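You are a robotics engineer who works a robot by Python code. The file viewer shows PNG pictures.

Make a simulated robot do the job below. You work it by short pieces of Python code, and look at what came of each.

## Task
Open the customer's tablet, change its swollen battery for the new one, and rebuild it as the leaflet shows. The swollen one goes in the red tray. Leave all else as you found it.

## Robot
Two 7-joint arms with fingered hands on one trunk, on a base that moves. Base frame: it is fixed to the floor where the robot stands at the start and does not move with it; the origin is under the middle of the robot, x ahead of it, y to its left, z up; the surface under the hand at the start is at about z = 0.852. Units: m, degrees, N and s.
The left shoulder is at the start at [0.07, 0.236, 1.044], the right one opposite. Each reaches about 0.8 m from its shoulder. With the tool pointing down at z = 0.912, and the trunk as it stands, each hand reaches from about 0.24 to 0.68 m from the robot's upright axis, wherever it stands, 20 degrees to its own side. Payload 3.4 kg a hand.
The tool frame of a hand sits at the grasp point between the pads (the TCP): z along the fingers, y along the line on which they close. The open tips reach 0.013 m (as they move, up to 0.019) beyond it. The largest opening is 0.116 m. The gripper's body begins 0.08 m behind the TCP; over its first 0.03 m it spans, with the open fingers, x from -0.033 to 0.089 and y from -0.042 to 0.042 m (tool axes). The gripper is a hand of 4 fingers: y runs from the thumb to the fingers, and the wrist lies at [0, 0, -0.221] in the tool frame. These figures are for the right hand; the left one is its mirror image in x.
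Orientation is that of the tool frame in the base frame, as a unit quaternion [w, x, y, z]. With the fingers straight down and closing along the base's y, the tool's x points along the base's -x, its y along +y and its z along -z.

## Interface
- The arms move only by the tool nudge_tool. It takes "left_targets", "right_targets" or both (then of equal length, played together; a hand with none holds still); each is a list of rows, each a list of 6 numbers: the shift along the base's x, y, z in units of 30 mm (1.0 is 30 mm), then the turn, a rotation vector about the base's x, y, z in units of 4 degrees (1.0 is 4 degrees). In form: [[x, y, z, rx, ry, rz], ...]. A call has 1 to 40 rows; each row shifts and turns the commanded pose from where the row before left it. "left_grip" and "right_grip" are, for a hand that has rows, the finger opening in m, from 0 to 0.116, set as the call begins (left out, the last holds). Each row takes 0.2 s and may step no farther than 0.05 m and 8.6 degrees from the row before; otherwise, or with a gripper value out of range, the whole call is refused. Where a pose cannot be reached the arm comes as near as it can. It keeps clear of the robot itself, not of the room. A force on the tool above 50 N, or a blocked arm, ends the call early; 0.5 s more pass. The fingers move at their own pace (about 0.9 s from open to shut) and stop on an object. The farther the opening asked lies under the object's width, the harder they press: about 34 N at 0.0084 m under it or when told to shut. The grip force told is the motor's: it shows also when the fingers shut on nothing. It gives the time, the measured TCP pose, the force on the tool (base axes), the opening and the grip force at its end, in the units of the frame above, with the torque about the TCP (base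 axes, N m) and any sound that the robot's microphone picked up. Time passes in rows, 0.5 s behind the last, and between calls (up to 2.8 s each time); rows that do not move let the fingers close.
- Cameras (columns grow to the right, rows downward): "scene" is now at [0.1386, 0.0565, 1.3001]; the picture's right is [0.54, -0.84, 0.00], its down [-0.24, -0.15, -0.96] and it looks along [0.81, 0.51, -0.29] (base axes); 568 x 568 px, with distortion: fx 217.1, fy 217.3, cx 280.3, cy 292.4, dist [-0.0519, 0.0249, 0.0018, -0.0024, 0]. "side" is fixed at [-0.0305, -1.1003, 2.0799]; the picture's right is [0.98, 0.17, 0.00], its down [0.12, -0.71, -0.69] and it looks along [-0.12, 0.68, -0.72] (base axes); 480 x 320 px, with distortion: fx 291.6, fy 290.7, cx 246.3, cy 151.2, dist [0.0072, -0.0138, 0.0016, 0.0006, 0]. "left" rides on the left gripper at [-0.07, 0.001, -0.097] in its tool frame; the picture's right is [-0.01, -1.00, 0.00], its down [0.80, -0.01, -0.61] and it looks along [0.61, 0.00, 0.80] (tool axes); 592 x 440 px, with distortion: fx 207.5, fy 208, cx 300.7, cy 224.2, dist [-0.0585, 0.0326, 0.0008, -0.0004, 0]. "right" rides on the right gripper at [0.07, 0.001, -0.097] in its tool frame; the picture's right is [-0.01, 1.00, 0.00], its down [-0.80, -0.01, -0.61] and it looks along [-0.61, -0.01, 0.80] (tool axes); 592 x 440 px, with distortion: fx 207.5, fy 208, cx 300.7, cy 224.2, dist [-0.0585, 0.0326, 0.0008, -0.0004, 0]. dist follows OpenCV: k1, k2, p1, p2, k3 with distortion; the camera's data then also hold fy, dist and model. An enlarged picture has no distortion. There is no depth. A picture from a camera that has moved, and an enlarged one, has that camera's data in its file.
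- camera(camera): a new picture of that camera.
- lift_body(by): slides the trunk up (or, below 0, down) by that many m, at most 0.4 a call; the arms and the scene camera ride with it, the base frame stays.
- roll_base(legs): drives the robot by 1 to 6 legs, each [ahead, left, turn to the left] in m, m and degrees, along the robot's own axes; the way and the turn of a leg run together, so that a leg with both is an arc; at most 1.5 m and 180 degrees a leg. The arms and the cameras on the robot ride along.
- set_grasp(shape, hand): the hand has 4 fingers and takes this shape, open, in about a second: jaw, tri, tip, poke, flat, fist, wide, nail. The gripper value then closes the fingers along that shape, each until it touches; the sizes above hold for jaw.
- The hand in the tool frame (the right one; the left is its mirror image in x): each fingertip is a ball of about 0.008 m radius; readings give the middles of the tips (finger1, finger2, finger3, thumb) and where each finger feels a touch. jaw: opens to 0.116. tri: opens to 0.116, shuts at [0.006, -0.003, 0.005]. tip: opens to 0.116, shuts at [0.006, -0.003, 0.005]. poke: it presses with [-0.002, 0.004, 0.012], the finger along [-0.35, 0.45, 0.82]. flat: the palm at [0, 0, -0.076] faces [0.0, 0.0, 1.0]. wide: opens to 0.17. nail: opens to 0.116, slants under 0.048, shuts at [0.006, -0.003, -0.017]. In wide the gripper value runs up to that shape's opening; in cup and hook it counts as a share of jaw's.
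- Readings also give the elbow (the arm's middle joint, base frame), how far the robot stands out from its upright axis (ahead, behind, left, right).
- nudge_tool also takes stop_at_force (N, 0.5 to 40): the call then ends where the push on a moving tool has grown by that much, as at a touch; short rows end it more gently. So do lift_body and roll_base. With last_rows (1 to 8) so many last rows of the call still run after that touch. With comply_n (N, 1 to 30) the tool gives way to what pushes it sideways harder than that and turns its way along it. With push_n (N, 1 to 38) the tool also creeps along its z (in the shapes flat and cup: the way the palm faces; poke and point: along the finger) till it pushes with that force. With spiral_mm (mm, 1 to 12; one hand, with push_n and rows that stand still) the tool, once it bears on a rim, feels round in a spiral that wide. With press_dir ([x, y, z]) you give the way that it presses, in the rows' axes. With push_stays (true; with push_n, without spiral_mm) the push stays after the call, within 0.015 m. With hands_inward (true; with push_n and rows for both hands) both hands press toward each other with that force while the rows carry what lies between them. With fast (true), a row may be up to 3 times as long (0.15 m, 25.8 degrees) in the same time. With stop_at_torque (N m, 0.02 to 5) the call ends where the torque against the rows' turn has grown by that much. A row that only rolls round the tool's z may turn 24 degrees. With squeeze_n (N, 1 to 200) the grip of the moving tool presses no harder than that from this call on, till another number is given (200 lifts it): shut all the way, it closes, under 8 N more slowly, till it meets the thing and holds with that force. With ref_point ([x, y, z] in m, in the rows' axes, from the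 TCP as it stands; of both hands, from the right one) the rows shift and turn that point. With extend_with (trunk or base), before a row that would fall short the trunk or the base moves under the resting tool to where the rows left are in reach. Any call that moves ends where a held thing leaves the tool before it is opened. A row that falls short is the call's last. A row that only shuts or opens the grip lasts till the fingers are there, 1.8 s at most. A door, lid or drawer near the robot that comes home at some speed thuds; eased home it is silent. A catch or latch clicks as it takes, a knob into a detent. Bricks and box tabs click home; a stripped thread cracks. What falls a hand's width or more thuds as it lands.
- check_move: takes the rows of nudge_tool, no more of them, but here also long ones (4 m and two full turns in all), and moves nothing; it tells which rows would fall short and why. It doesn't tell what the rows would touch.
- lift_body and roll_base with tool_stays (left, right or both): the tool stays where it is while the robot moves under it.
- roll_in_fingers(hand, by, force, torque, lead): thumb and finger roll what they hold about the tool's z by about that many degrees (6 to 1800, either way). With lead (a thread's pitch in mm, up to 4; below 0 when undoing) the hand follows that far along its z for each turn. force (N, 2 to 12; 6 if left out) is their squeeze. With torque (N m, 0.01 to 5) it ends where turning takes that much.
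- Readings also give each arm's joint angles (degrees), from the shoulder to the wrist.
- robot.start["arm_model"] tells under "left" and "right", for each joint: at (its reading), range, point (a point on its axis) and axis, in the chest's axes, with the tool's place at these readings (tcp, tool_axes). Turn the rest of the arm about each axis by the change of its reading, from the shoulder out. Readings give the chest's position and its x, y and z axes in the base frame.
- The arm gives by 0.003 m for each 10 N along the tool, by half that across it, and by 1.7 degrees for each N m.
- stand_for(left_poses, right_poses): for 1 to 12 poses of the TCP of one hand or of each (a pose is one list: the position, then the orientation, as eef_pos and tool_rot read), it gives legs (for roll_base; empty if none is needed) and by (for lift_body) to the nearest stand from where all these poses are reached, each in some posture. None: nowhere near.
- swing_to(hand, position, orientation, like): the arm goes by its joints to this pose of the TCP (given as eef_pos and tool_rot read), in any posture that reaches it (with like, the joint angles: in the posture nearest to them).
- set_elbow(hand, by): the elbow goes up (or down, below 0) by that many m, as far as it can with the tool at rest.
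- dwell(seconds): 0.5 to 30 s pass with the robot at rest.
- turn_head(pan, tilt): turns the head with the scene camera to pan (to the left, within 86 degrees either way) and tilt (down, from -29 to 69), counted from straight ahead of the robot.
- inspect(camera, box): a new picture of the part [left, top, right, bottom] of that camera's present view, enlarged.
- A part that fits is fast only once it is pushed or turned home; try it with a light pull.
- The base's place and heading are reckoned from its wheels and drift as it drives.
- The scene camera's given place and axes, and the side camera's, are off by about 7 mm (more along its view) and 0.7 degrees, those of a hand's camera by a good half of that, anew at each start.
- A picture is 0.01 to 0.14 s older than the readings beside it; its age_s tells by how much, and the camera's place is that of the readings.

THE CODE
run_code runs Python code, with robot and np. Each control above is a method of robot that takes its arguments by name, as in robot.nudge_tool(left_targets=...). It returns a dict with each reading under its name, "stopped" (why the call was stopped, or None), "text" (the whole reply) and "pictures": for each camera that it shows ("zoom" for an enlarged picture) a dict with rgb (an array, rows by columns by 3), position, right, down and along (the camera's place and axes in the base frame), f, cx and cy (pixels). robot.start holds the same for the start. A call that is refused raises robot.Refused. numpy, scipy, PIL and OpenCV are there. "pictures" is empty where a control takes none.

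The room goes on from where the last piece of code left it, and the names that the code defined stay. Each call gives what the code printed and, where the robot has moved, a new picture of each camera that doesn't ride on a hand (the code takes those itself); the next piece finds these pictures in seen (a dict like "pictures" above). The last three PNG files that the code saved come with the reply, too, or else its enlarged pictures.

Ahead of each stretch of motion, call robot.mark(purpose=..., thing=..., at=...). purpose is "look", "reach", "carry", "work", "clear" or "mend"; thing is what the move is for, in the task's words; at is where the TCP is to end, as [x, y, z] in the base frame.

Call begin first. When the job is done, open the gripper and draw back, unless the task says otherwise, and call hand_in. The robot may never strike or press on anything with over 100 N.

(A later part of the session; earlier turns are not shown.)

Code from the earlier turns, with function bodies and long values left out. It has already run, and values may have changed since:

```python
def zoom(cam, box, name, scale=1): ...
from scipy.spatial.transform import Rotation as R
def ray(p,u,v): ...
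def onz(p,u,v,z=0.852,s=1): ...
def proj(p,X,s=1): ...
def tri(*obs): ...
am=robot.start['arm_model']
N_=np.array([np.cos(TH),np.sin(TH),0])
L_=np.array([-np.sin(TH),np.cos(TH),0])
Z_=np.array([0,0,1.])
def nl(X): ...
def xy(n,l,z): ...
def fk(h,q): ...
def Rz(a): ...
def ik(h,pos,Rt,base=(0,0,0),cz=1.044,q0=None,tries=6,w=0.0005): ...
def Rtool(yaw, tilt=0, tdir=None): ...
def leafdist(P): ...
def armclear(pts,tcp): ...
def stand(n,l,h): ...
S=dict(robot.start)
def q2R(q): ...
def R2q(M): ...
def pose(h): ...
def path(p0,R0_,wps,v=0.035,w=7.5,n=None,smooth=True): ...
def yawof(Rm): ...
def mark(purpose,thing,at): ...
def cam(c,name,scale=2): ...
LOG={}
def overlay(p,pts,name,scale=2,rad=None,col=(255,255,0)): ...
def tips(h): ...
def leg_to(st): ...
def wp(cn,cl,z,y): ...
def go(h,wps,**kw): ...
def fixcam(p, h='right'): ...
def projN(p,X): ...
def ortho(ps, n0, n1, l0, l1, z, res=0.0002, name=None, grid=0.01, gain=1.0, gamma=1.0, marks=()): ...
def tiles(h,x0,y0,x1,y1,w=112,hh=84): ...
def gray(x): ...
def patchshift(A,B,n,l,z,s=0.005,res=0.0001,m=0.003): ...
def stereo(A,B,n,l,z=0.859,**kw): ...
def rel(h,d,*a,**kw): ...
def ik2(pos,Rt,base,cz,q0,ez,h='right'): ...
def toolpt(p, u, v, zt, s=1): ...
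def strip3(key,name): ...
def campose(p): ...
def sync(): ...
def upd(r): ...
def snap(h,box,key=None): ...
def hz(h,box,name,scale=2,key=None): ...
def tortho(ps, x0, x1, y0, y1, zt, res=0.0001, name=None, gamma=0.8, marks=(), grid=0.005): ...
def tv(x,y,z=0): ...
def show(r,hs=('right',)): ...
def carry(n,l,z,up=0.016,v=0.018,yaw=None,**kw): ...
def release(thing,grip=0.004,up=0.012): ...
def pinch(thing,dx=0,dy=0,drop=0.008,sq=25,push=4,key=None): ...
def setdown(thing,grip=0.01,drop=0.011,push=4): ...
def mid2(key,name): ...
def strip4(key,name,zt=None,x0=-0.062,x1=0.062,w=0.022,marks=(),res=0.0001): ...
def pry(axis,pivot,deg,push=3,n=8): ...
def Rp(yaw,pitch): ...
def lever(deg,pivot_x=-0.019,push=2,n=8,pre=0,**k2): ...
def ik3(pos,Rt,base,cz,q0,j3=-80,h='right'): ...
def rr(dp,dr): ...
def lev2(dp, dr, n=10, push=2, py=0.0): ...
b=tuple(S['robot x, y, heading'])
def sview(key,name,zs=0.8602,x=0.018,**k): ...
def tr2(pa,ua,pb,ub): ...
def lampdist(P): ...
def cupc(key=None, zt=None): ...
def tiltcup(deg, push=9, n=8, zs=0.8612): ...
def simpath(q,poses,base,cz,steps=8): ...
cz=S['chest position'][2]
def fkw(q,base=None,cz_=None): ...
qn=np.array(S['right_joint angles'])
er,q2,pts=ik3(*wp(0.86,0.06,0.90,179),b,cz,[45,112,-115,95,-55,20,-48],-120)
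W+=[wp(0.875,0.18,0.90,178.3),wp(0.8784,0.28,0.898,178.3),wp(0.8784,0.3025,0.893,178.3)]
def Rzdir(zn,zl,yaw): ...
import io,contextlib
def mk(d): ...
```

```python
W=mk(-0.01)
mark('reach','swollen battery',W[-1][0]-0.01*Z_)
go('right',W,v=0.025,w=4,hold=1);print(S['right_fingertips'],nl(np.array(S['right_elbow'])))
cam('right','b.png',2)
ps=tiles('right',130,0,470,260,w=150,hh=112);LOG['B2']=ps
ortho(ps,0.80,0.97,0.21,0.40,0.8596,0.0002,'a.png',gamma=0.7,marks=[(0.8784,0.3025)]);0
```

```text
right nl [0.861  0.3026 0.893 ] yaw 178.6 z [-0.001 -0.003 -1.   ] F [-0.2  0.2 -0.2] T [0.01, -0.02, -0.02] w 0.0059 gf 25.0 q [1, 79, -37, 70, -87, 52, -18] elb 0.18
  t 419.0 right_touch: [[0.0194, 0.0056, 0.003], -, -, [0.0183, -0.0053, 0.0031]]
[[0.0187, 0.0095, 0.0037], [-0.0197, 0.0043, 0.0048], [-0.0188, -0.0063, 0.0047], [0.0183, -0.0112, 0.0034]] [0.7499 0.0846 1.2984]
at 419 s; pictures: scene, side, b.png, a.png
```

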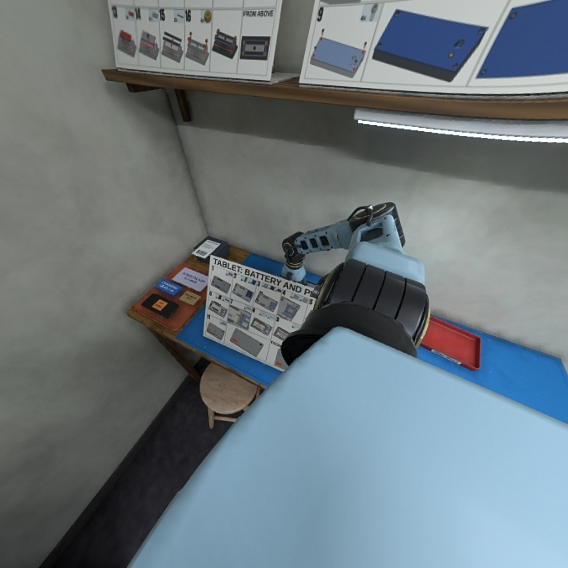

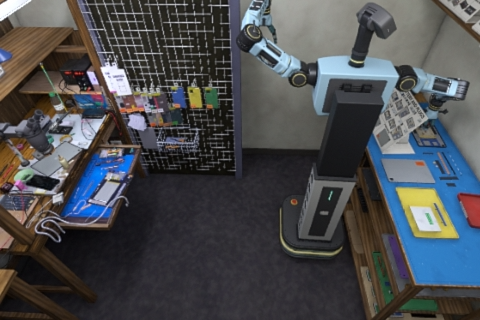

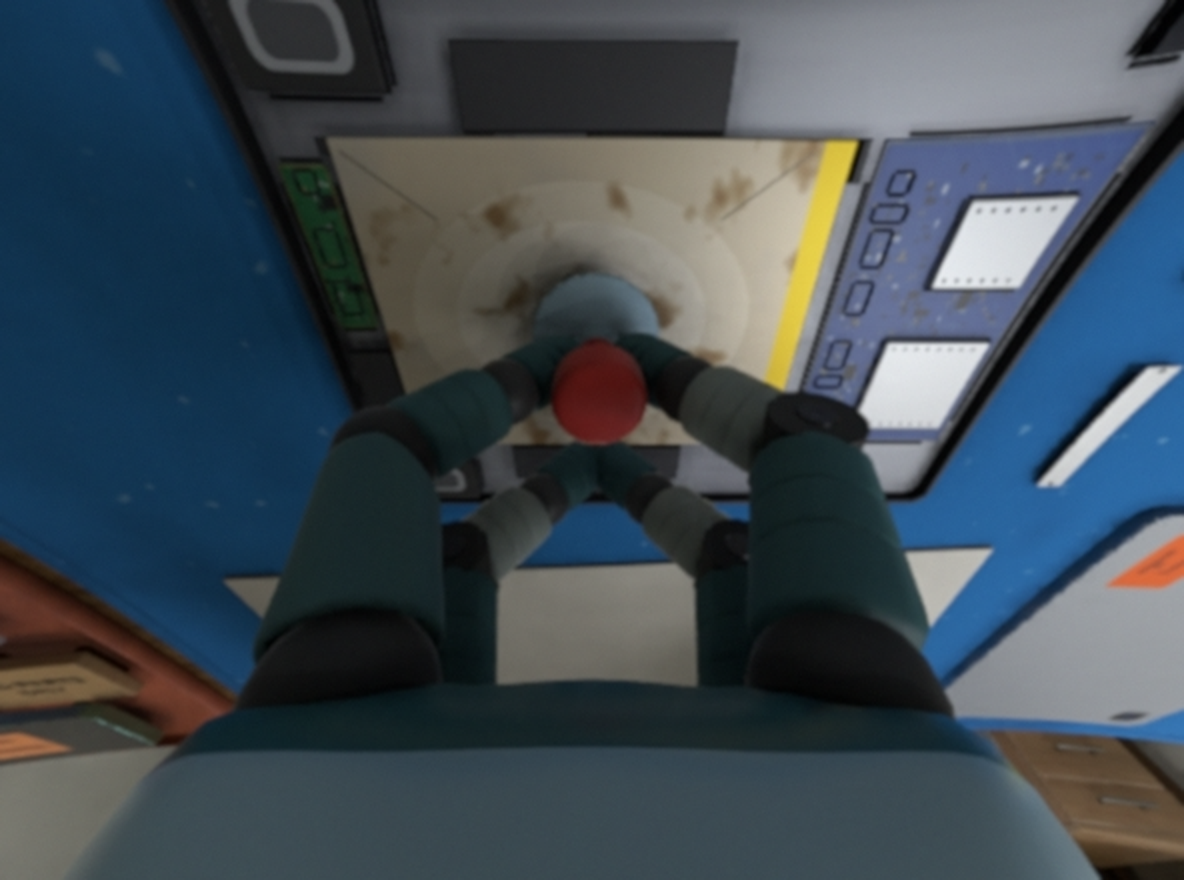

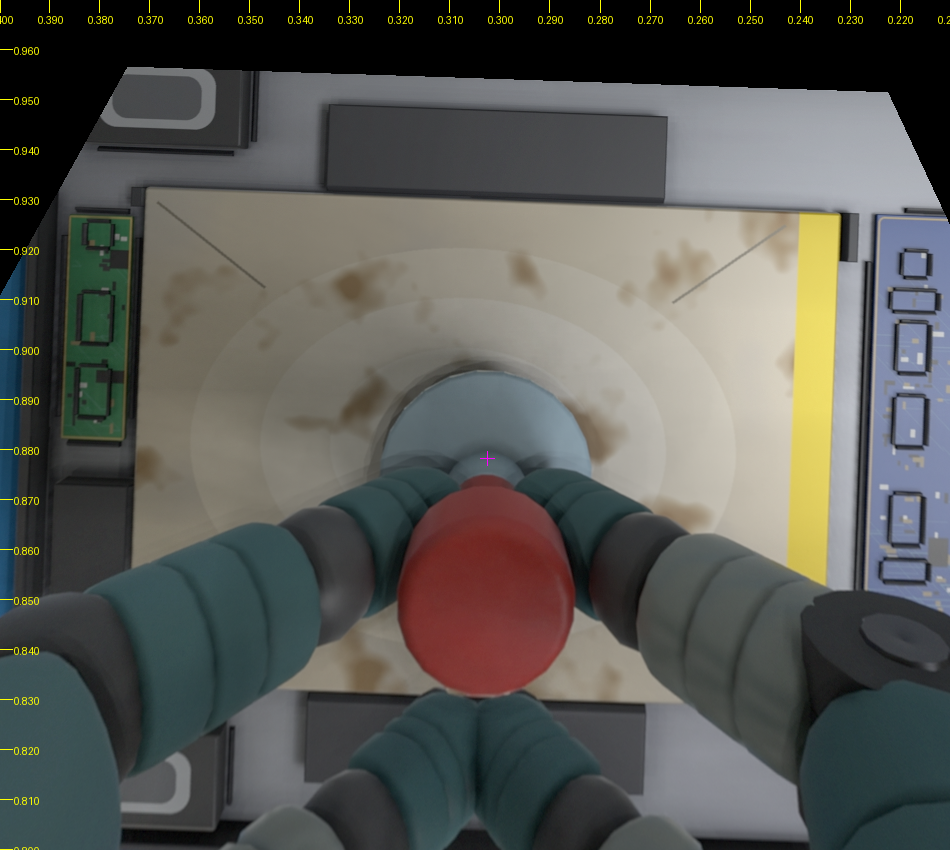

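```python
mark('work','swollen battery',pose('right')[0]-0.012*Z_)
r=rel('right',[0,0,-0.016],8,stop_at_force=2);assert r['stopped']
r=upd(robot.nudge_tool(right_targets=[[0]*6]*5,push_n=8));show(r)
OLD_P=pose('right')
mark('carry','swollen battery',pose('right')[0]+0.012*Z_)
r=rel('right',[0,0,0.012],8,hold=4,stop_at_force=16)
cam('right','b.png',2)
p=zoom('side',[400,115,460,160],'c.png',2)
```

```text
right nl [0.8605 0.302  0.8807] yaw 178.6 z [-0.001 -0.004 -1.   ] F [-0.3  0.   0.9] T [-0.01, -0.03, 0.01] w 0.0058 gf 25.4 q [2, 77, -37, 67, -89, 52, -19] elb 0.17
  t 421.3 right_touch: [[0.0186, 0.0061, 0.0037], -, -, [0.0181, -0.0057, 0.003]] | stopped in row 8 (right hand): the force on the tool changed by as much as was asked
right nl [0.8598 0.3012 0.8781] yaw 178.6 z [ 0.004 -0.003 -1.   ] F [-0.6  0.8  7.9] T [0.05, -0.18, 0.02] w 0.0057 gf 24.6 q [2, 76, -37, 66, -89, 52, -19] elb 0.17
  t 422.6 right_mean force: [0.38, -0.04, 5.4] | right_touch: [[0.0187, 0.0071, 0.0033], -, -, [0.018, -0.0056, 0.0031]]
right nl [0.8594 0.3023 0.8875] yaw 178.6 z [-0.002 -0.007 -1.   ] F [-0.6 -0.5 -2. ] T [0.02, -0.01, 0.0] w 0.0057 gf 25.3 q [1, 78, -37, 68, -88, 52, -19] elb 0.18
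  t 425.1 right_mean force: [0.03, -0.19, -0.96] | right_touch: [[0.0189, 0.0055, 0.0028], -, -, [0.0175, -0.0056, 0.0029]]
at 425 s; pictures: scene, side, b.png, c.png
```

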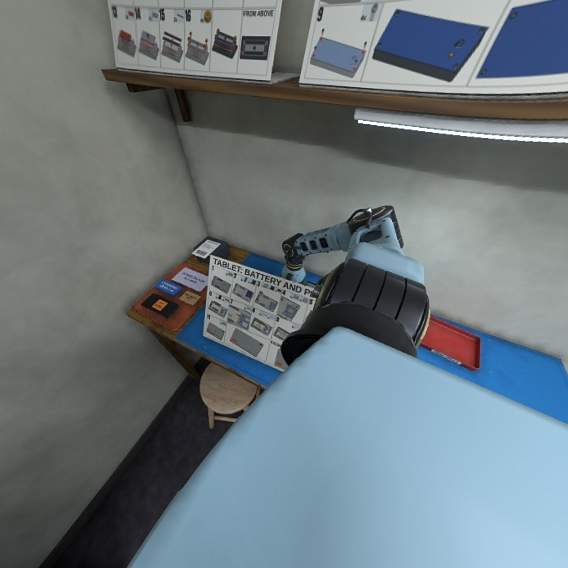

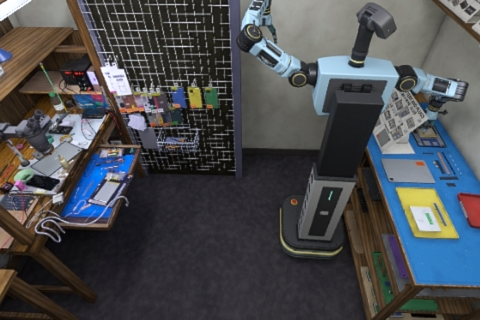

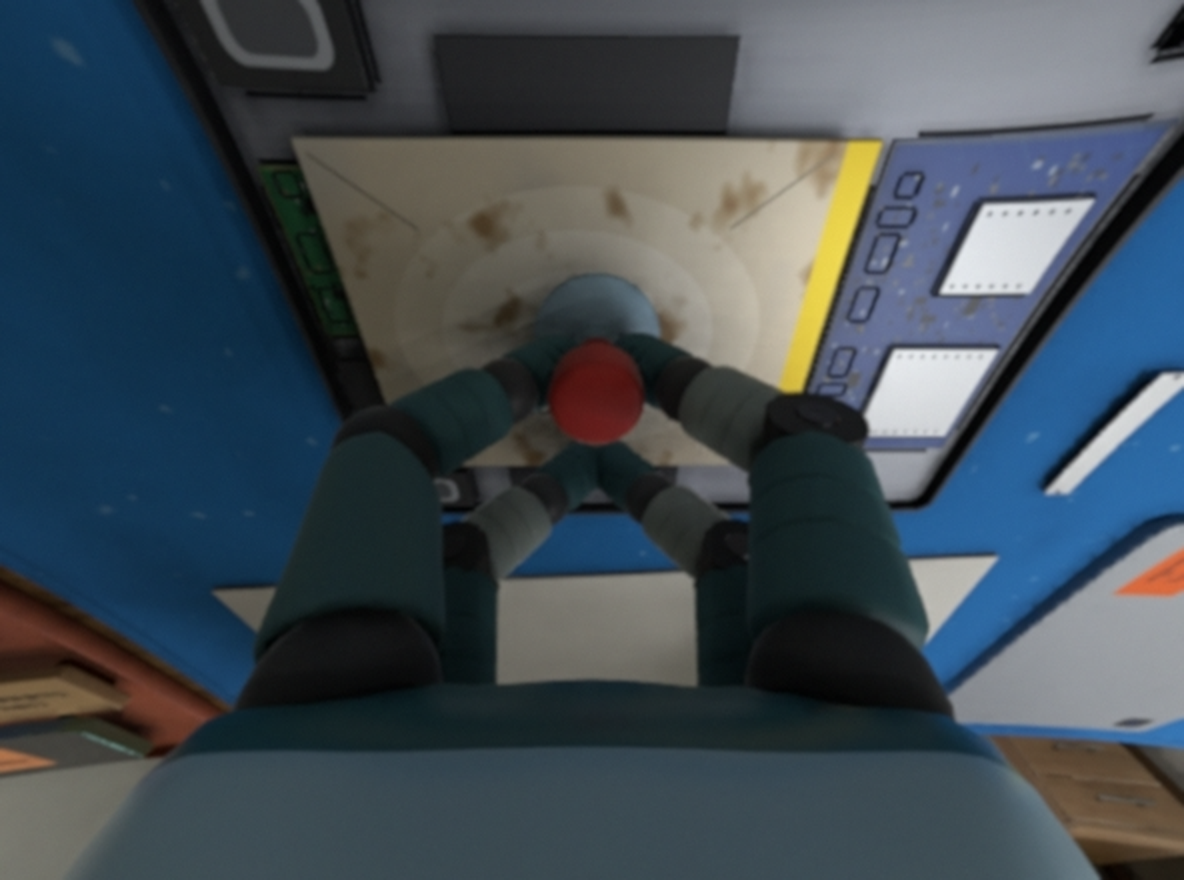

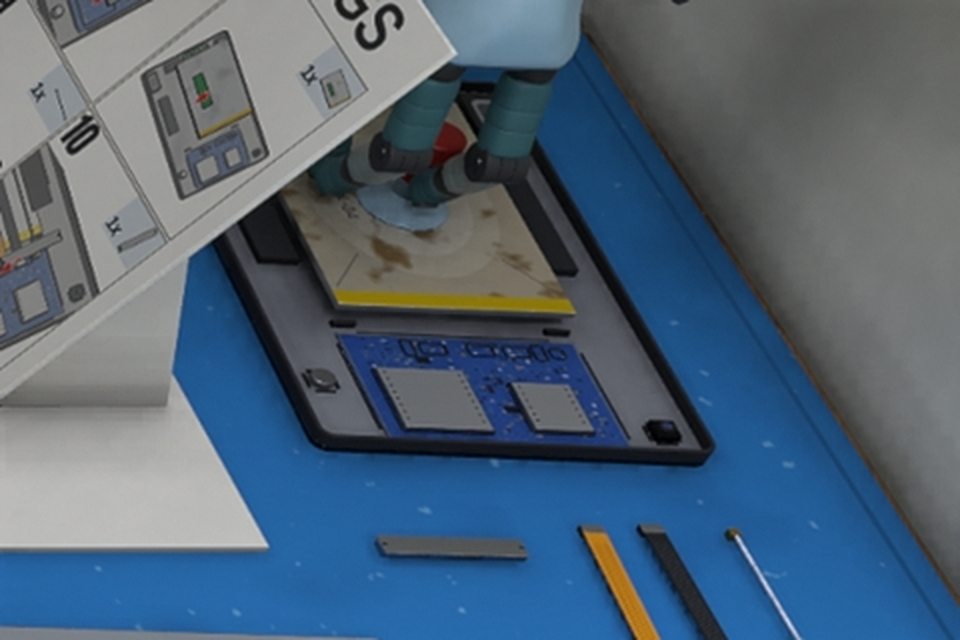

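```python
qn=np.array(S['right_joint angles'])
def ride(P,Rm,b0,b1):
    d=Rz(b1[2]-b0[2]);return d@(P-[b0[0],b0[1],0])+[b1[0],b1[1],0],d@Rm
for st in [(0.19,-0.10,47),(0.19,-0.07,35),(0.19,-0.20,55)]:
  for cz_ in (1.278,1.22):
    print(st,cz_)
    P1,R1=ride(*wp(0.88,0.30,0.925,178.5),b,stand(*st))
    simpath(qn,[(P1,R1),wp(0.905,-0.297,0.91,172.5),wp(0.905,-0.297,0.876,172.5),(wp(0.905,-0.305,0.88,172.5)[0],Rtool(172.5,26,82)),(wp(0.89,-0.305,0.91,172.5)[0],Rtool(172.5,10,82)),wp(0.76,-0.32,0.92,90),wp(0.625,-0.335,0.92,0),wp(0.625,-0.335,0.89,0)],stand(*st),cz_,4)
```

```text
(0.19, -0.1, 47) 1.278
   [ 0.846 -0.284  0.925] yaw 138 err 0.000 [  2. 104. -43.  86. -69.  52. -18.] clr 0.394 lamp 0.234 elbow [ 0.62 -0.38  1.33]
   [ 0.886 -0.295  0.91 ] yaw 172 err 0.000 [  6.  91. -36.  71. -78.  62. -58.] clr 0.401 lamp 0.241 elbow [ 0.63 -0.38  1.27]
   [ 0.886 -0.295  0.876] yaw 172 err 0.000 [  7.  84. -36.  66. -83.  62. -59.] clr 0.417 lamp 0.275 elbow [ 0.63 -0.38  1.24]
   [ 0.886 -0.303  0.88 ] yaw 173 err 0.000 [  -3.   90.  -44.   56.  -26.   52. -101.] clr 0.438 lamp 0.277 elbow [ 0.62 -0.39  1.25]
   [ 0.871 -0.303  0.91 ] yaw 173 err 0.000 [-11. 103. -39.  74. -42.  46. -78.] clr 0.449 lamp 0.234 elbow [ 0.63 -0.38  1.32]
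   [ 0.759 -0.3    0.92 ] yaw 90 err 0.000 [-29. 134. -48. 108. -11.  19.  -5.] clr 0.391 lamp 0.177 elbow [ 0.63 -0.28  1.42]
   [ 0.644 -0.334  0.92 ] yaw 0 err 0.000 [-18. 136. -67. 130.  28.   3.  35.] clr 0.396 lamp 0.179 elbow [ 0.61 -0.31  1.44]
   [ 0.644 -0.334  0.89 ] yaw 0 err 0.000 [-20. 129. -65. 127.  28.  -1.  35.] clr 0.421 lamp 0.192 elbow [ 0.62 -0.32  1.42]
(0.19, -0.1, 47) 1.22
   [ 0.846 -0.284  0.925] yaw 138 err 0.000 [  8. 112. -46.  90. -64.  56. -19.] clr 0.395 lamp 0.258 elbow [ 0.61 -0.39  1.31]
   [ 0.886 -0.295  0.91 ] yaw 172 err 0.000 [  8. 100. -38.  76. -71.  65. -58.] clr 0.401 lamp 0.262 elbow [ 0.62 -0.39  1.25]
   [ 0.886 -0.295  0.876] yaw 172 err 0.000 [  7.  95. -37.  73. -75.  63. -58.] clr 0.418 lamp 0.288 elbow [ 0.63 -0.38  1.23]
   [ 0.886 -0.303  0.88 ] yaw 173 err 0.000 [ 17. 100. -63.  65. -25.  53. -97.] clr 0.432 lamp 0.291 elbow [ 0.61 -0.4   1.24]
   [ 0.871 -0.303  0.91 ] yaw 173 err 0.000 [  6. 109. -50.  79. -45.  51. -74.] clr 0.432 lamp 0.264 elbow [ 0.61 -0.39  1.29]
   [ 0.759 -0.3    0.92 ] yaw 90 err 0.000 [-15. 139. -54. 113. -21.  27.   3.] clr 0.391 lamp 0.218 elbow [ 0.6 -0.3  1.4]
   [ 0.644 -0.334  0.92 ] yaw 0 err 0.001 [ -2. 146. -74. 135. -32.  14.  92.] clr 0.396 lamp 0.221 elbow [ 0.55 -0.32  1.43]
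   [ 0.644 -0.334  0.89 ] yaw 0 err 0.000 [ -8. 140. -72. 133. -33.   8.  93.] clr 0.421 lamp 0.236 elbow [ 0.58 -0.32  1.41]
(0.19, -0.07, 35) 1.278
   [ 0.793 -0.386  0.925] yaw 126 err 0.000 [  2. 104. -43.  86. -69.  52. -18.] clr 0.480 lamp 0.291 elbow [ 0.55 -0.44  1.33]
   [ 0.886 -0.295  0.91 ] yaw 172 err 0.000 [  35.   66.  -38.   60. -107.   81.  -62.] clr 0.415 lamp 0.309 elbow [ 0.6  -0.37  1.19]
   [ 0.886 -0.295  0.876] yaw 172 err 0.000 [  35.   63.  -39.   54. -108.   77.  -64.] clr 0.412 lamp 0.353 elbow [ 0.6  -0.36  1.17]
   [ 0.886 -0.303  0.88 ] yaw 173 err 0.000 [ 23.  64. -23.  44. -81.  72. -89.] clr 0.432 lamp 0.363 elbow [ 0.58 -0.38  1.17]
   [ 0.871 -0.303  0.91 ] yaw 173 err 0.000 [ 21.  73. -28.  64. -92.  73. -67.] clr 0.449 lamp 0.354 elbow [ 0.58 -0.4   1.2 ]
   [ 0.759 -0.3    0.92 ] yaw 90 err 0.000 [  6. 102. -41. 102. -84.  54.  40.] clr 0.391 lamp 0.296 elbow [ 0.55 -0.44  1.32]
   [ 0.644 -0.334  0.92 ] yaw 0 err 0.000 [  3. 124. -60. 126. -85.  28. 137.] clr 0.396 lamp 0.285 elbow [ 0.53 -0.42  1.41]
   [ 0.644 -0.334  0.89 ] yaw 0 err 0.000 [ -1. 118. -59. 122. -92.  27. 143.] clr 0.421 lamp 0.279 elbow [ 0.54 -0.43  1.38]
(0.19, -0.07, 35) 1.22
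   [ 0.793 -0.386  0.925] yaw 126 err 0.000 [  8. 112. -46.  90. -64.  56. -19.] clr 0.459 lamp 0.313 elbow [ 0.54 -0.44  1.31]
   [ 0.886 -0.295  0.91 ] yaw 172 err 0.000 [  36.   70.  -32.   66. -107.   89.  -60.] clr 0.417 lamp 0.321 elbow [ 0.59 -0.38  1.15]
   [ 0.886 -0.295  0.876] yaw 172 err 0.000 [  34.   67.  -33.   63. -108.   85.  -62.] clr 0.416 lamp 0.388 elbow [ 0.59 -0.38  1.13]
   [ 0.886 -0.303  0.88 ] yaw 173 err 0.000 [ 17.  72. -18.  55. -79.  75. -82.] clr 0.437 lamp 0.396 elbow [ 0.57 -0.41  1.14]
   [ 0.871 -0.303  0.91 ] yaw 173 err 0.000 [ 19.  78. -22.  70. -91.  79. -64.] clr 0.449 lamp 0.383 elbow [ 0.57 -0.42  1.17]
   [ 0.759 -0.3    0.92 ] yaw 90 err 0.000 [ 10. 111. -40. 106. -76.  57.  38.] clr 0.391 lamp 0.315 elbow [ 0.54 -0.44  1.3 ]
   [ 0.644 -0.334  0.92 ] yaw 0 err 0.000 [  5. 137. -58. 131. -65.  29. 122.] clr 0.396 lamp 0.312 elbow [ 0.5 -0.4  1.4]
   [ 0.644 -0.334  0.89 ] yaw 0 err 0.000 [ -2. 132. -56. 128. -71.  24. 128.] clr 0.421 lamp 0.293 elbow [ 0.52 -0.39  1.39]
(0.19, -0.2, 55) 1.278
   [ 0.865 -0.291  0.925] yaw 146 err 0.000 [  2. 104. -43.  86. -69.  52. -18.] clr 0.408 lamp 0.208 elbow [ 0.66 -0.42  1.33]
   [ 0.886 -0.295  0.91 ] yaw 172 err 0.000 [  3.  97. -40.  78. -73.  56. -47.] clr 0.411 lamp 0.212 elbow [ 0.66 -0.42  1.29]
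   [ 0.886 -0.295  0.876] yaw 172 err 0.000 [  3.  90. -39.  74. -78.  56. -47.] clr 0.420 lamp 0.234 elbow [ 0.66 -0.42  1.26]
   [ 0.886 -0.303  0.88 ] yaw 173 err 0.000 [ 11.  98. -67.  70. -15.  40. -98.] clr 0.444 lamp 0.233 elbow [ 0.65 -0.43  1.29]
   [ 0.871 -0.303  0.91 ] yaw 173 err 0.000 [ -4. 107. -49.  83. -43.  39. -67.] clr 0.449 lamp 0.200 elbow [ 0.66 -0.42  1.34]
   [ 0.759 -0.3    0.92 ] yaw 90 err 0.000 [-30. 137. -46. 114. -12.  15.   7.] clr 0.391 lamp 0.158 elbow [ 0.65 -0.31  1.43]
   [ 0.644 -0.334  0.92 ] yaw 0 err 0.000 [-19. 137. -61. 137.  28.  -4.  48.] clr 0.396 lamp 0.161 elbow [ 0.63 -0.34  1.45]
   [ 0.644 -0.334  0.89 ] yaw 0 err 0.000 [-21. 129. -59. 134.  27.  -8.  47.] clr 0.421 lamp 0.165 elbow [ 0.65 -0.36  1.42]
(0.19, -0.2, 55) 1.22
   [ 0.865 -0.291  0.925] yaw 146 err 0.000 [  8. 112. -46.  90. -64.  56. -19.] clr 0.408 lamp 0.231 elbow [ 0.64 -0.42  1.31]
   [ 0.886 -0.295  0.91 ] yaw 172 err 0.000 [  9. 105. -43.  83. -68.  60. -48.] clr 0.411 lamp 0.235 elbow [ 0.65 -0.43  1.28]
   [ 0.886 -0.295  0.876] yaw 172 err 0.000 [  7. 101. -43.  80. -71.  58. -47.] clr 0.420 lamp 0.251 elbow [ 0.66 -0.42  1.25]
   [ 0.886 -0.303  0.88 ] yaw 173 err 0.000 [ 27. 106. -76.  78. -24.  43. -89.] clr 0.444 lamp 0.256 elbow [ 0.64 -0.45  1.27]
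   [ 0.871 -0.303  0.91 ] yaw 173 err 0.000 [ 12. 113. -57.  88. -47.  46. -63.] clr 0.449 lamp 0.235 elbow [ 0.64 -0.43  1.31]
   [ 0.759 -0.3    0.92 ] yaw 90 err 0.000 [-16. 142. -52. 119. -23.  23.  16.] clr 0.391 lamp 0.198 elbow [ 0.62 -0.33  1.41]
   [ 0.644 -0.334  0.92 ] yaw 0 err 0.001 [  3. 146. -70. 143. -68.  15. 139.] clr 0.396 lamp 0.203 elbow [ 0.57 -0.38  1.43]
   [ 0.644 -0.334  0.89 ] yaw 0 err 0.000 [-14. 143. -64. 140. -72.   3. 148.] clr 0.421 lamp 0.203 elbow [ 0.61 -0.34  1.41]
at 425 s; pictures: none, as the robot has not moved
```

```python
STAND_T=tuple(S['robot x, y, heading'])
mark('carry','swollen battery',wp(0.905,-0.297,0.876,172.5)[0])
go('right',[wp(0.88,0.302,0.905,178.5),wp(0.90,0.27,0.925,180)],v=0.015,hold=1)
def legs_to(sts):
    keep=S['robot x, y, heading'];out=[]
    for s_ in sts:
        out.append(leg_to(s_));S['robot x, y, heading']=list(s_)
    S['robot x, y, heading']=keep;return out
legs=legs_to([stand(0.195,-0.015,86),stand(0.18,-0.08,39)]);print(legs)
r=upd(robot.roll_base(legs=legs));show(r);print(S['robot x, y, heading'])
cam('right','b.png',2)
```

```text
right nl [0.8814 0.2685 0.926 ] yaw 179.9 z [-0.001  0.006 -1.   ] F [ 0.5 -0.6 -1.2] T [-0.01, 0.0, 0.01] w 0.0057 gf 24.9 q [-7, 93, -41, 75, -69, 44, -26] elb 0.24
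  t 426.6 right_touch: [[0.0195, 0.0064, 0.0023], -, -, [0.0176, -0.0061, 0.0036]]
[[-0.029002450427371856, 0.046895618085877895, -1.7000000000000028], [-0.06642882795594915, -0.01718632191761449, -47.0]]
right nl [ 0.7883 -0.3944  0.9261] yaw 130.6 z [ 0.003  0.005 -1.   ] F [-0.5  0.3 -0.5] T [-0.01, 0.01, 0.02] w 0.0056 gf 24.9 q [-7, 93, -41, 75, -69, 44, -26] elb 0.58
  t 430.3 right_touch: [[0.0187, 0.0051, 0.0024], -, -, [0.0174, -0.0059, 0.0031]]
[0.1924, -0.05, 47.8]
at 430 s; pictures: scene, side, b.png
```

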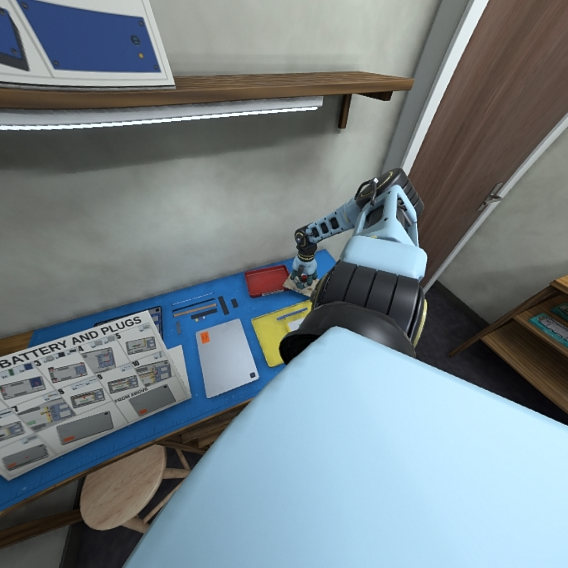

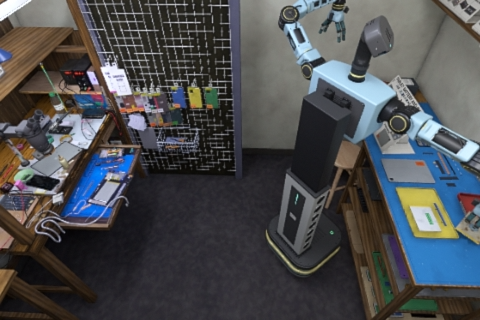

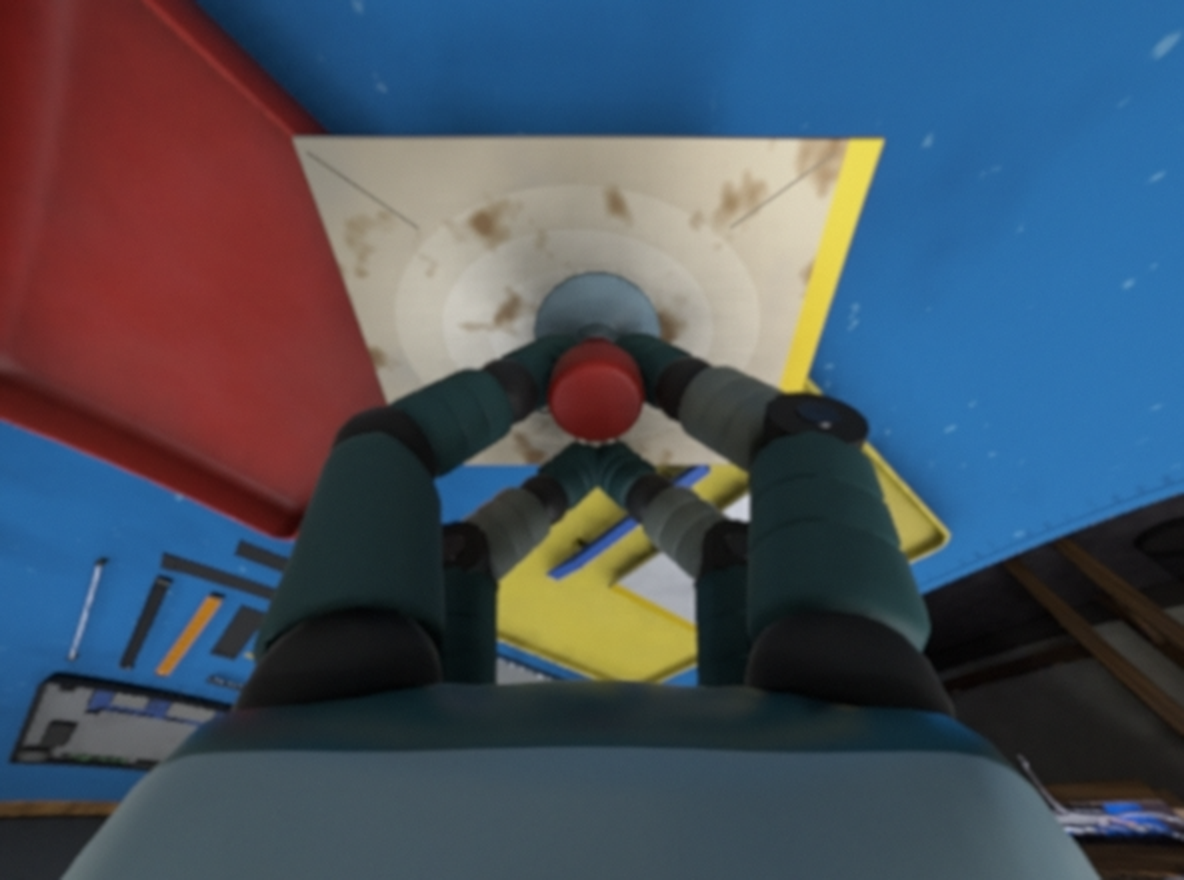

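```python
mark('carry','swollen battery',wp(0.905,-0.297,0.876,172.5)[0])
r=upd(robot.lift_body(by=-0.088,tool_stays='right'));show(r);print(S['chest position'])
go('right',[wp(0.875,-0.325,0.922,160),wp(0.905,-0.297,0.908,172.8)],v=0.02,w=5,hold=1)
cam('right','b.png',2)
ps=tiles('right',60,0,540,270,w=200,hh=150);LOG['B3']=ps
ortho(ps,0.81,1.0,-0.41,-0.18,0.873,0.00025,'a.png',gamma=0.7);0
```

```text
right nl [ 0.7882 -0.3942  0.9262] yaw 130.6 z [ 0.004  0.004 -1.   ] F [-0.3  0.  -1.1] T [-0.03, 0.0, -0.02] w 0.0056 gf 24.9 q [-2, 110, -49, 86, -55, 44, -29] elb 0.57
  t 432.2 right_touch: [[0.0188, 0.0051, 0.0028], -, -, [0.0178, -0.0061, 0.0023]]
[0.1917, -0.046, 1.2765]
right nl [ 0.8865 -0.2964  0.9071] yaw 172.7 z [-0.006 -0.    -1.   ] F [-0.3 -0.2 -1.5] T [0.01, 0.02, -0.04] w 0.0054 gf 25.3 q [25, 66, -22, 59, -110, 83, -64] elb 0.48
  t 434.7 right_touch: [[0.0182, 0.0046, 0.0024], -, -, [0.0185, -0.0053, 0.0031]]
at 435 s; pictures: scene, side, b.png, a.png
```

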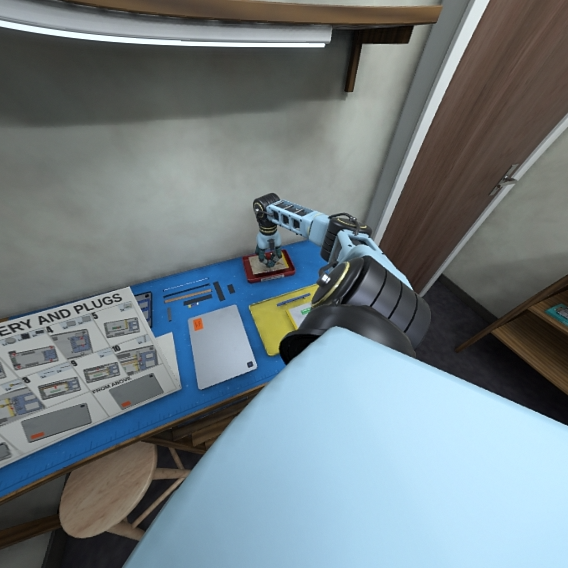

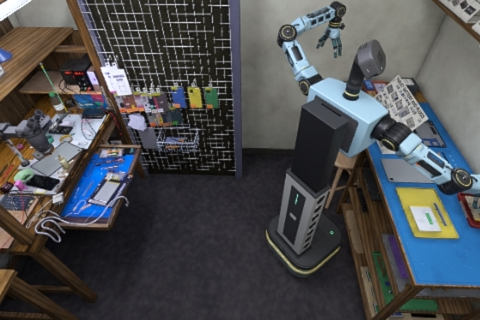

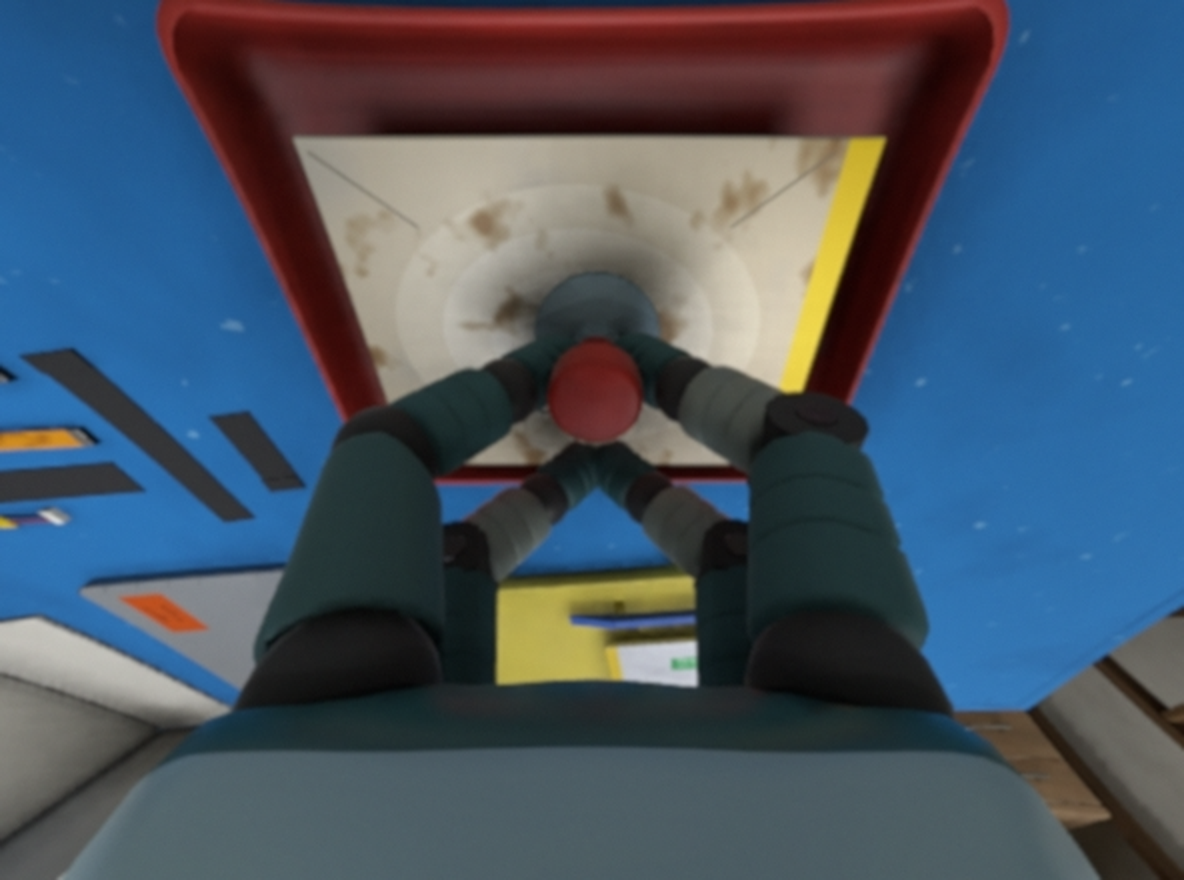

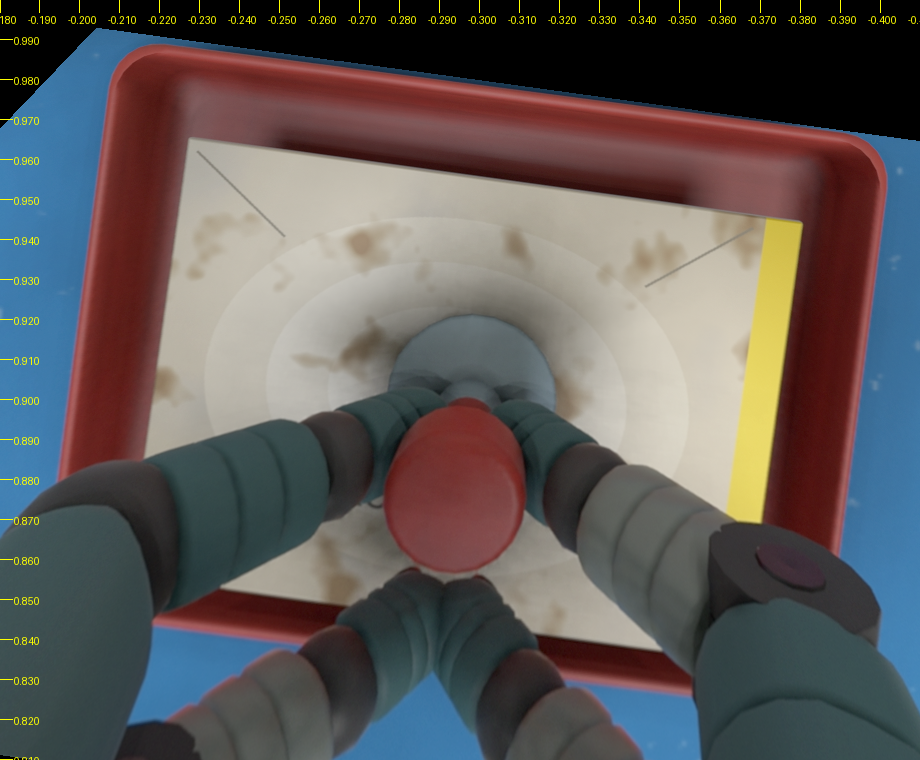

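```python
p=cam('right','r.png',2);p2=cam('scene','s.png',2)
print(nl(pose('right')[0]),S['robot x, y, heading'],S['chest position'])
```

```text
[ 0.8865 -0.2964  0.9071] [0.1924, -0.05, 47.8] [0.1927, -0.0457, 1.2758]
at 435 s; pictures: r.png, s.png
```

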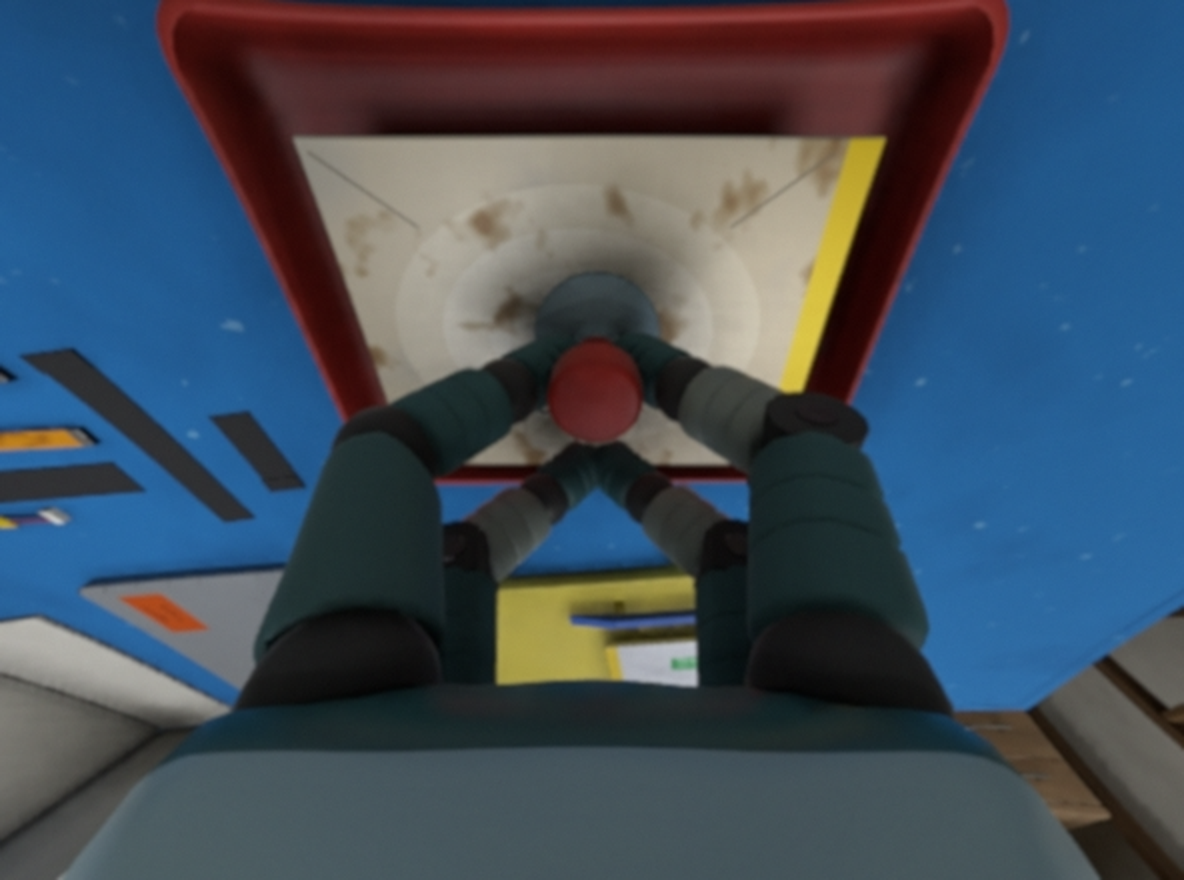

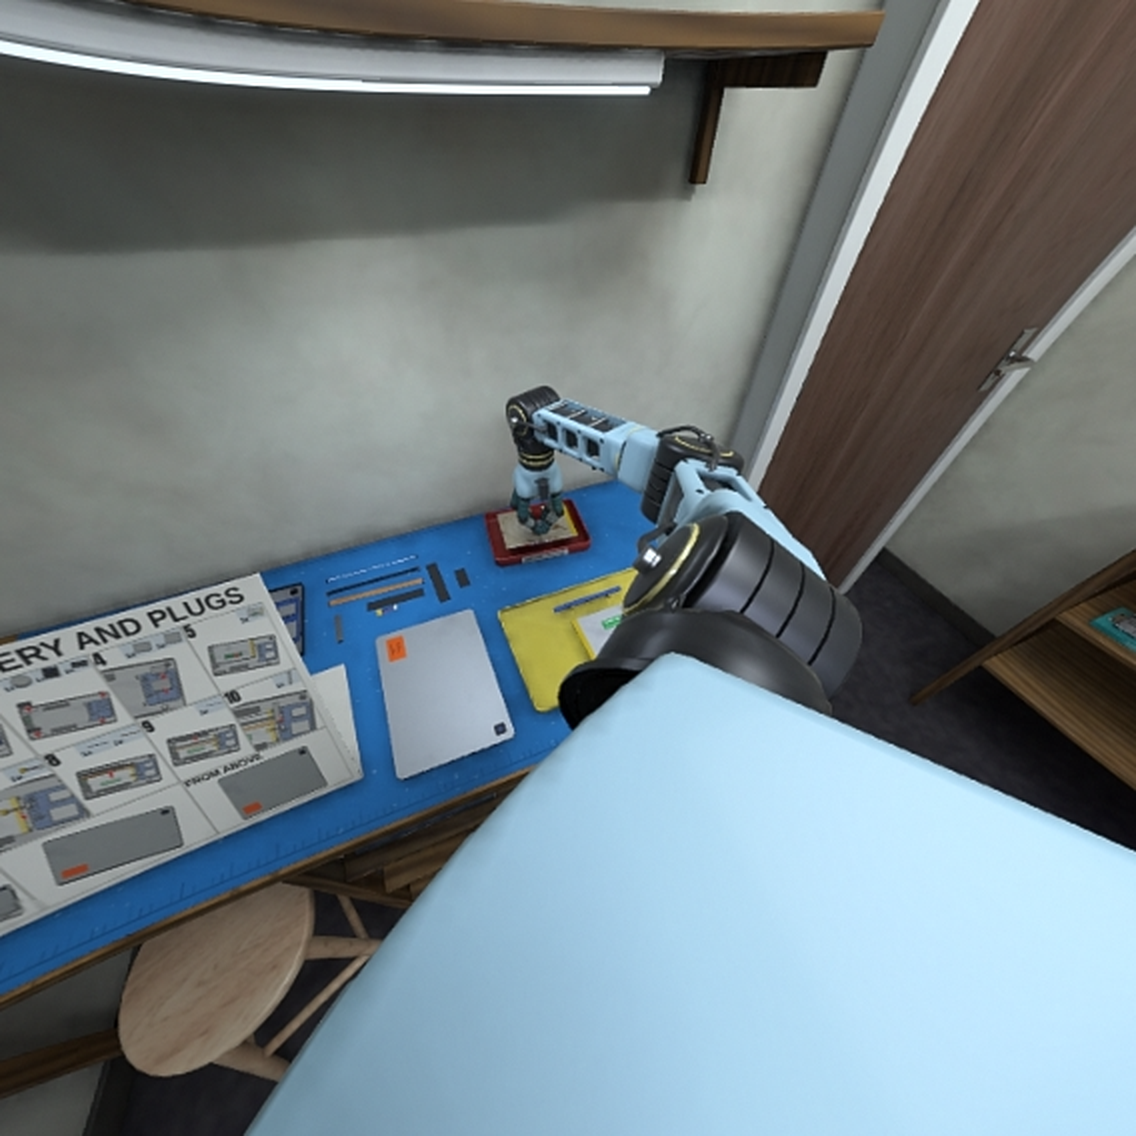

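```python
P,Rm=pose('right')
mark('carry','swollen battery to the red tray',P-0.03*Z_)
r=rel('right',[0,0,-0.036],12,stop_at_force=2)
p=cam('right','r.png',2)
```

```text
right nl [ 0.8852 -0.2952  0.8817] yaw 172.7 z [-0.004 -0.001 -1.   ] F [-0.2 -0.2  0.9] T [0.04, 0.01, -0.03] w 0.0054 gf 24.8 q [25, 63, -24, 55, -112, 80, -65] elb 0.46
  t 437.4 right_touch: [[0.0181, 0.0059, 0.0032], -, -, [0.0172, -0.0057, 0.0037]] | stopped in row 11 (right hand): the force on the tool changed by as much as was asked
at 437 s; pictures: scene, side, r.png
```

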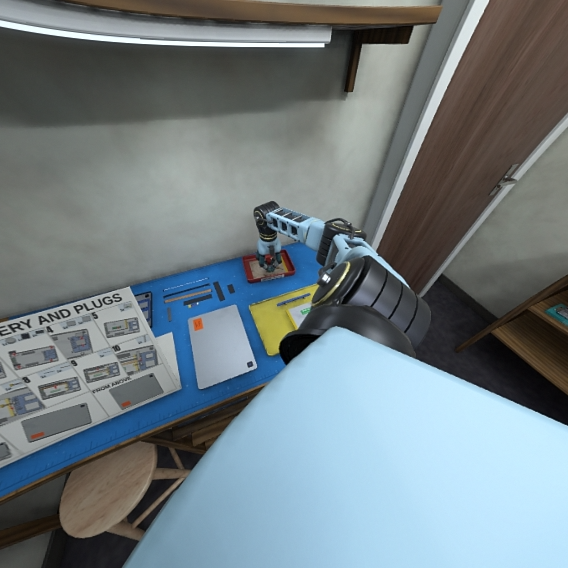

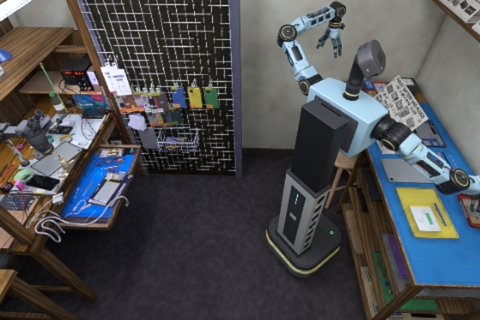

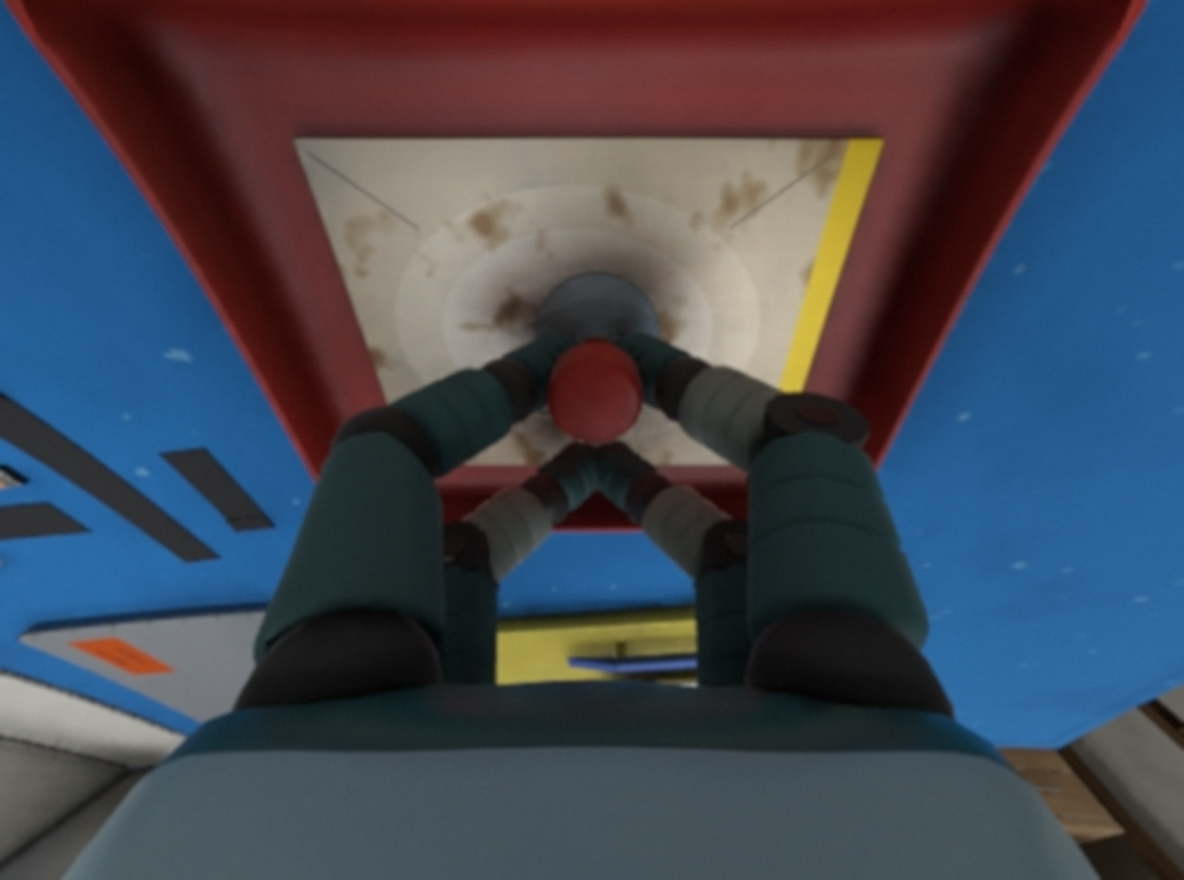

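```python
b=S['robot x, y, heading'];cz=S['chest position'][2];q=S['right_joint angles']
print(am['right']['range'],b,cz,q)
P,Rm=pose('right')
ar=np.cross(Rm[:,1],Z_);ar/=np.linalg.norm(ar)
for deg in(-26,26):
    piv=P+Rm@np.array([0.0195,-0.018*np.sign(deg),0.021]);Rr=R.from_rotvec(ar*np.radians(deg)).as_matrix()
    P1=piv+Rr@(P-piv);R1=Rr@Rm
    print(deg,nl(R1[:,2]).round(2))
    simpath(q,[(P1,R1),(P1+0.03*Z_,R1)],b,cz)
```

```text
[[-66.0, 170.0], [-23.0, 147.0], [-147.0, 147.0], [2.0, 144.0], [-164.0, 164.0], [-115.0, 115.0], [-172.0, 172.0]] [0.1924, -0.05, 47.8] 1.2757 [25.8, 63.3, -24.1, 55.5, -112.2, 80.0, -65.6]
-26 [ 0.05  0.43 -0.9 ]
   [ 0.884 -0.306  0.888] yaw 173 err 0.000 [ 14.  64.  -7.  46. -87.  76. -88.] clr 0.426 lamp 0.370 elbow [ 0.58 -0.38  1.16]
   [ 0.884 -0.306  0.918] yaw 173 err 0.000 [  9.  68.  -4.  51. -85.  77. -84.] clr 0.465 lamp 0.375 elbow [ 0.57 -0.4   1.18]
26 [-0.06 -0.44 -0.9 ]
   [ 0.887 -0.284  0.887] yaw 173 err 0.000 [  45.   50.  -41.   47. -139.   94.  -56.] clr 0.323 lamp 0.363 elbow [ 0.62 -0.29  1.16]
   [ 0.887 -0.284  0.917] yaw 173 err 0.000 [  45.   54.  -40.   52. -137.   98.  -55.] clr 0.324 lamp 0.355 elbow [ 0.62 -0.3   1.17]
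at 437 s; pictures: none, as the robot has not moved
```

```python
P,Rm=pose('right');RED_P=(P.copy(),Rm.copy())
mark('work','suction cup off the swollen battery',P+xy(0,-0.011,0.006))
r=tiltcup(-26,push=5,n=12,zs=0.8605)
p=cam('right','r1.png',1.5)
mark('clear','suction cup off the swollen battery',pose('right')[0]+0.009*Z_)
r=rel('right',[0,0,0.009],3,hold=3)
p=cam('right','r.png',1.5)
```

```text
right nl [ 0.8846 -0.3075  0.8839] yaw 172.8 z [ 0.061  0.435 -0.898] F [ 0.6 -0.   5.4] T [-0.05, -0.09, -0.02] w 0.0058 gf 24.6 q [14, 63, -8, 43, -86, 74, -90] elb 0.48
  t 441.5 right_mean force: [0.3, -0.08, 5.27] | right_touch: [[0.0197, 0.0037, 0.0029], -, -, [0.0189, -0.0089, 0.0016]]
[[0.0189, 0.0081, 0.0025], [-0.0197, 0.0043, 0.0048], [-0.0188, -0.0063, 0.0047], [0.0188, -0.012, 0.0039]] [-0.0642 -0.0805 -0.02  ]
right nl [ 0.8845 -0.307   0.8875] yaw 172.8 z [ 0.062  0.435 -0.898] F [ 0.6 -0.8  0.3] T [-0.01, -0.01, 0.0] w 0.0051 gf 25.0 q [12, 64, -7, 45, -85, 75, -88] elb 0.49
  t 442.8 right_mean force: [-0.02, 0.12, 0.32] | right_touch: [[0.0194, 0.0049, 0.0036], -, -, [0.0185, -0.007, 0.0037]]
at 443 s; pictures: scene, side, r1.png, r.png
```

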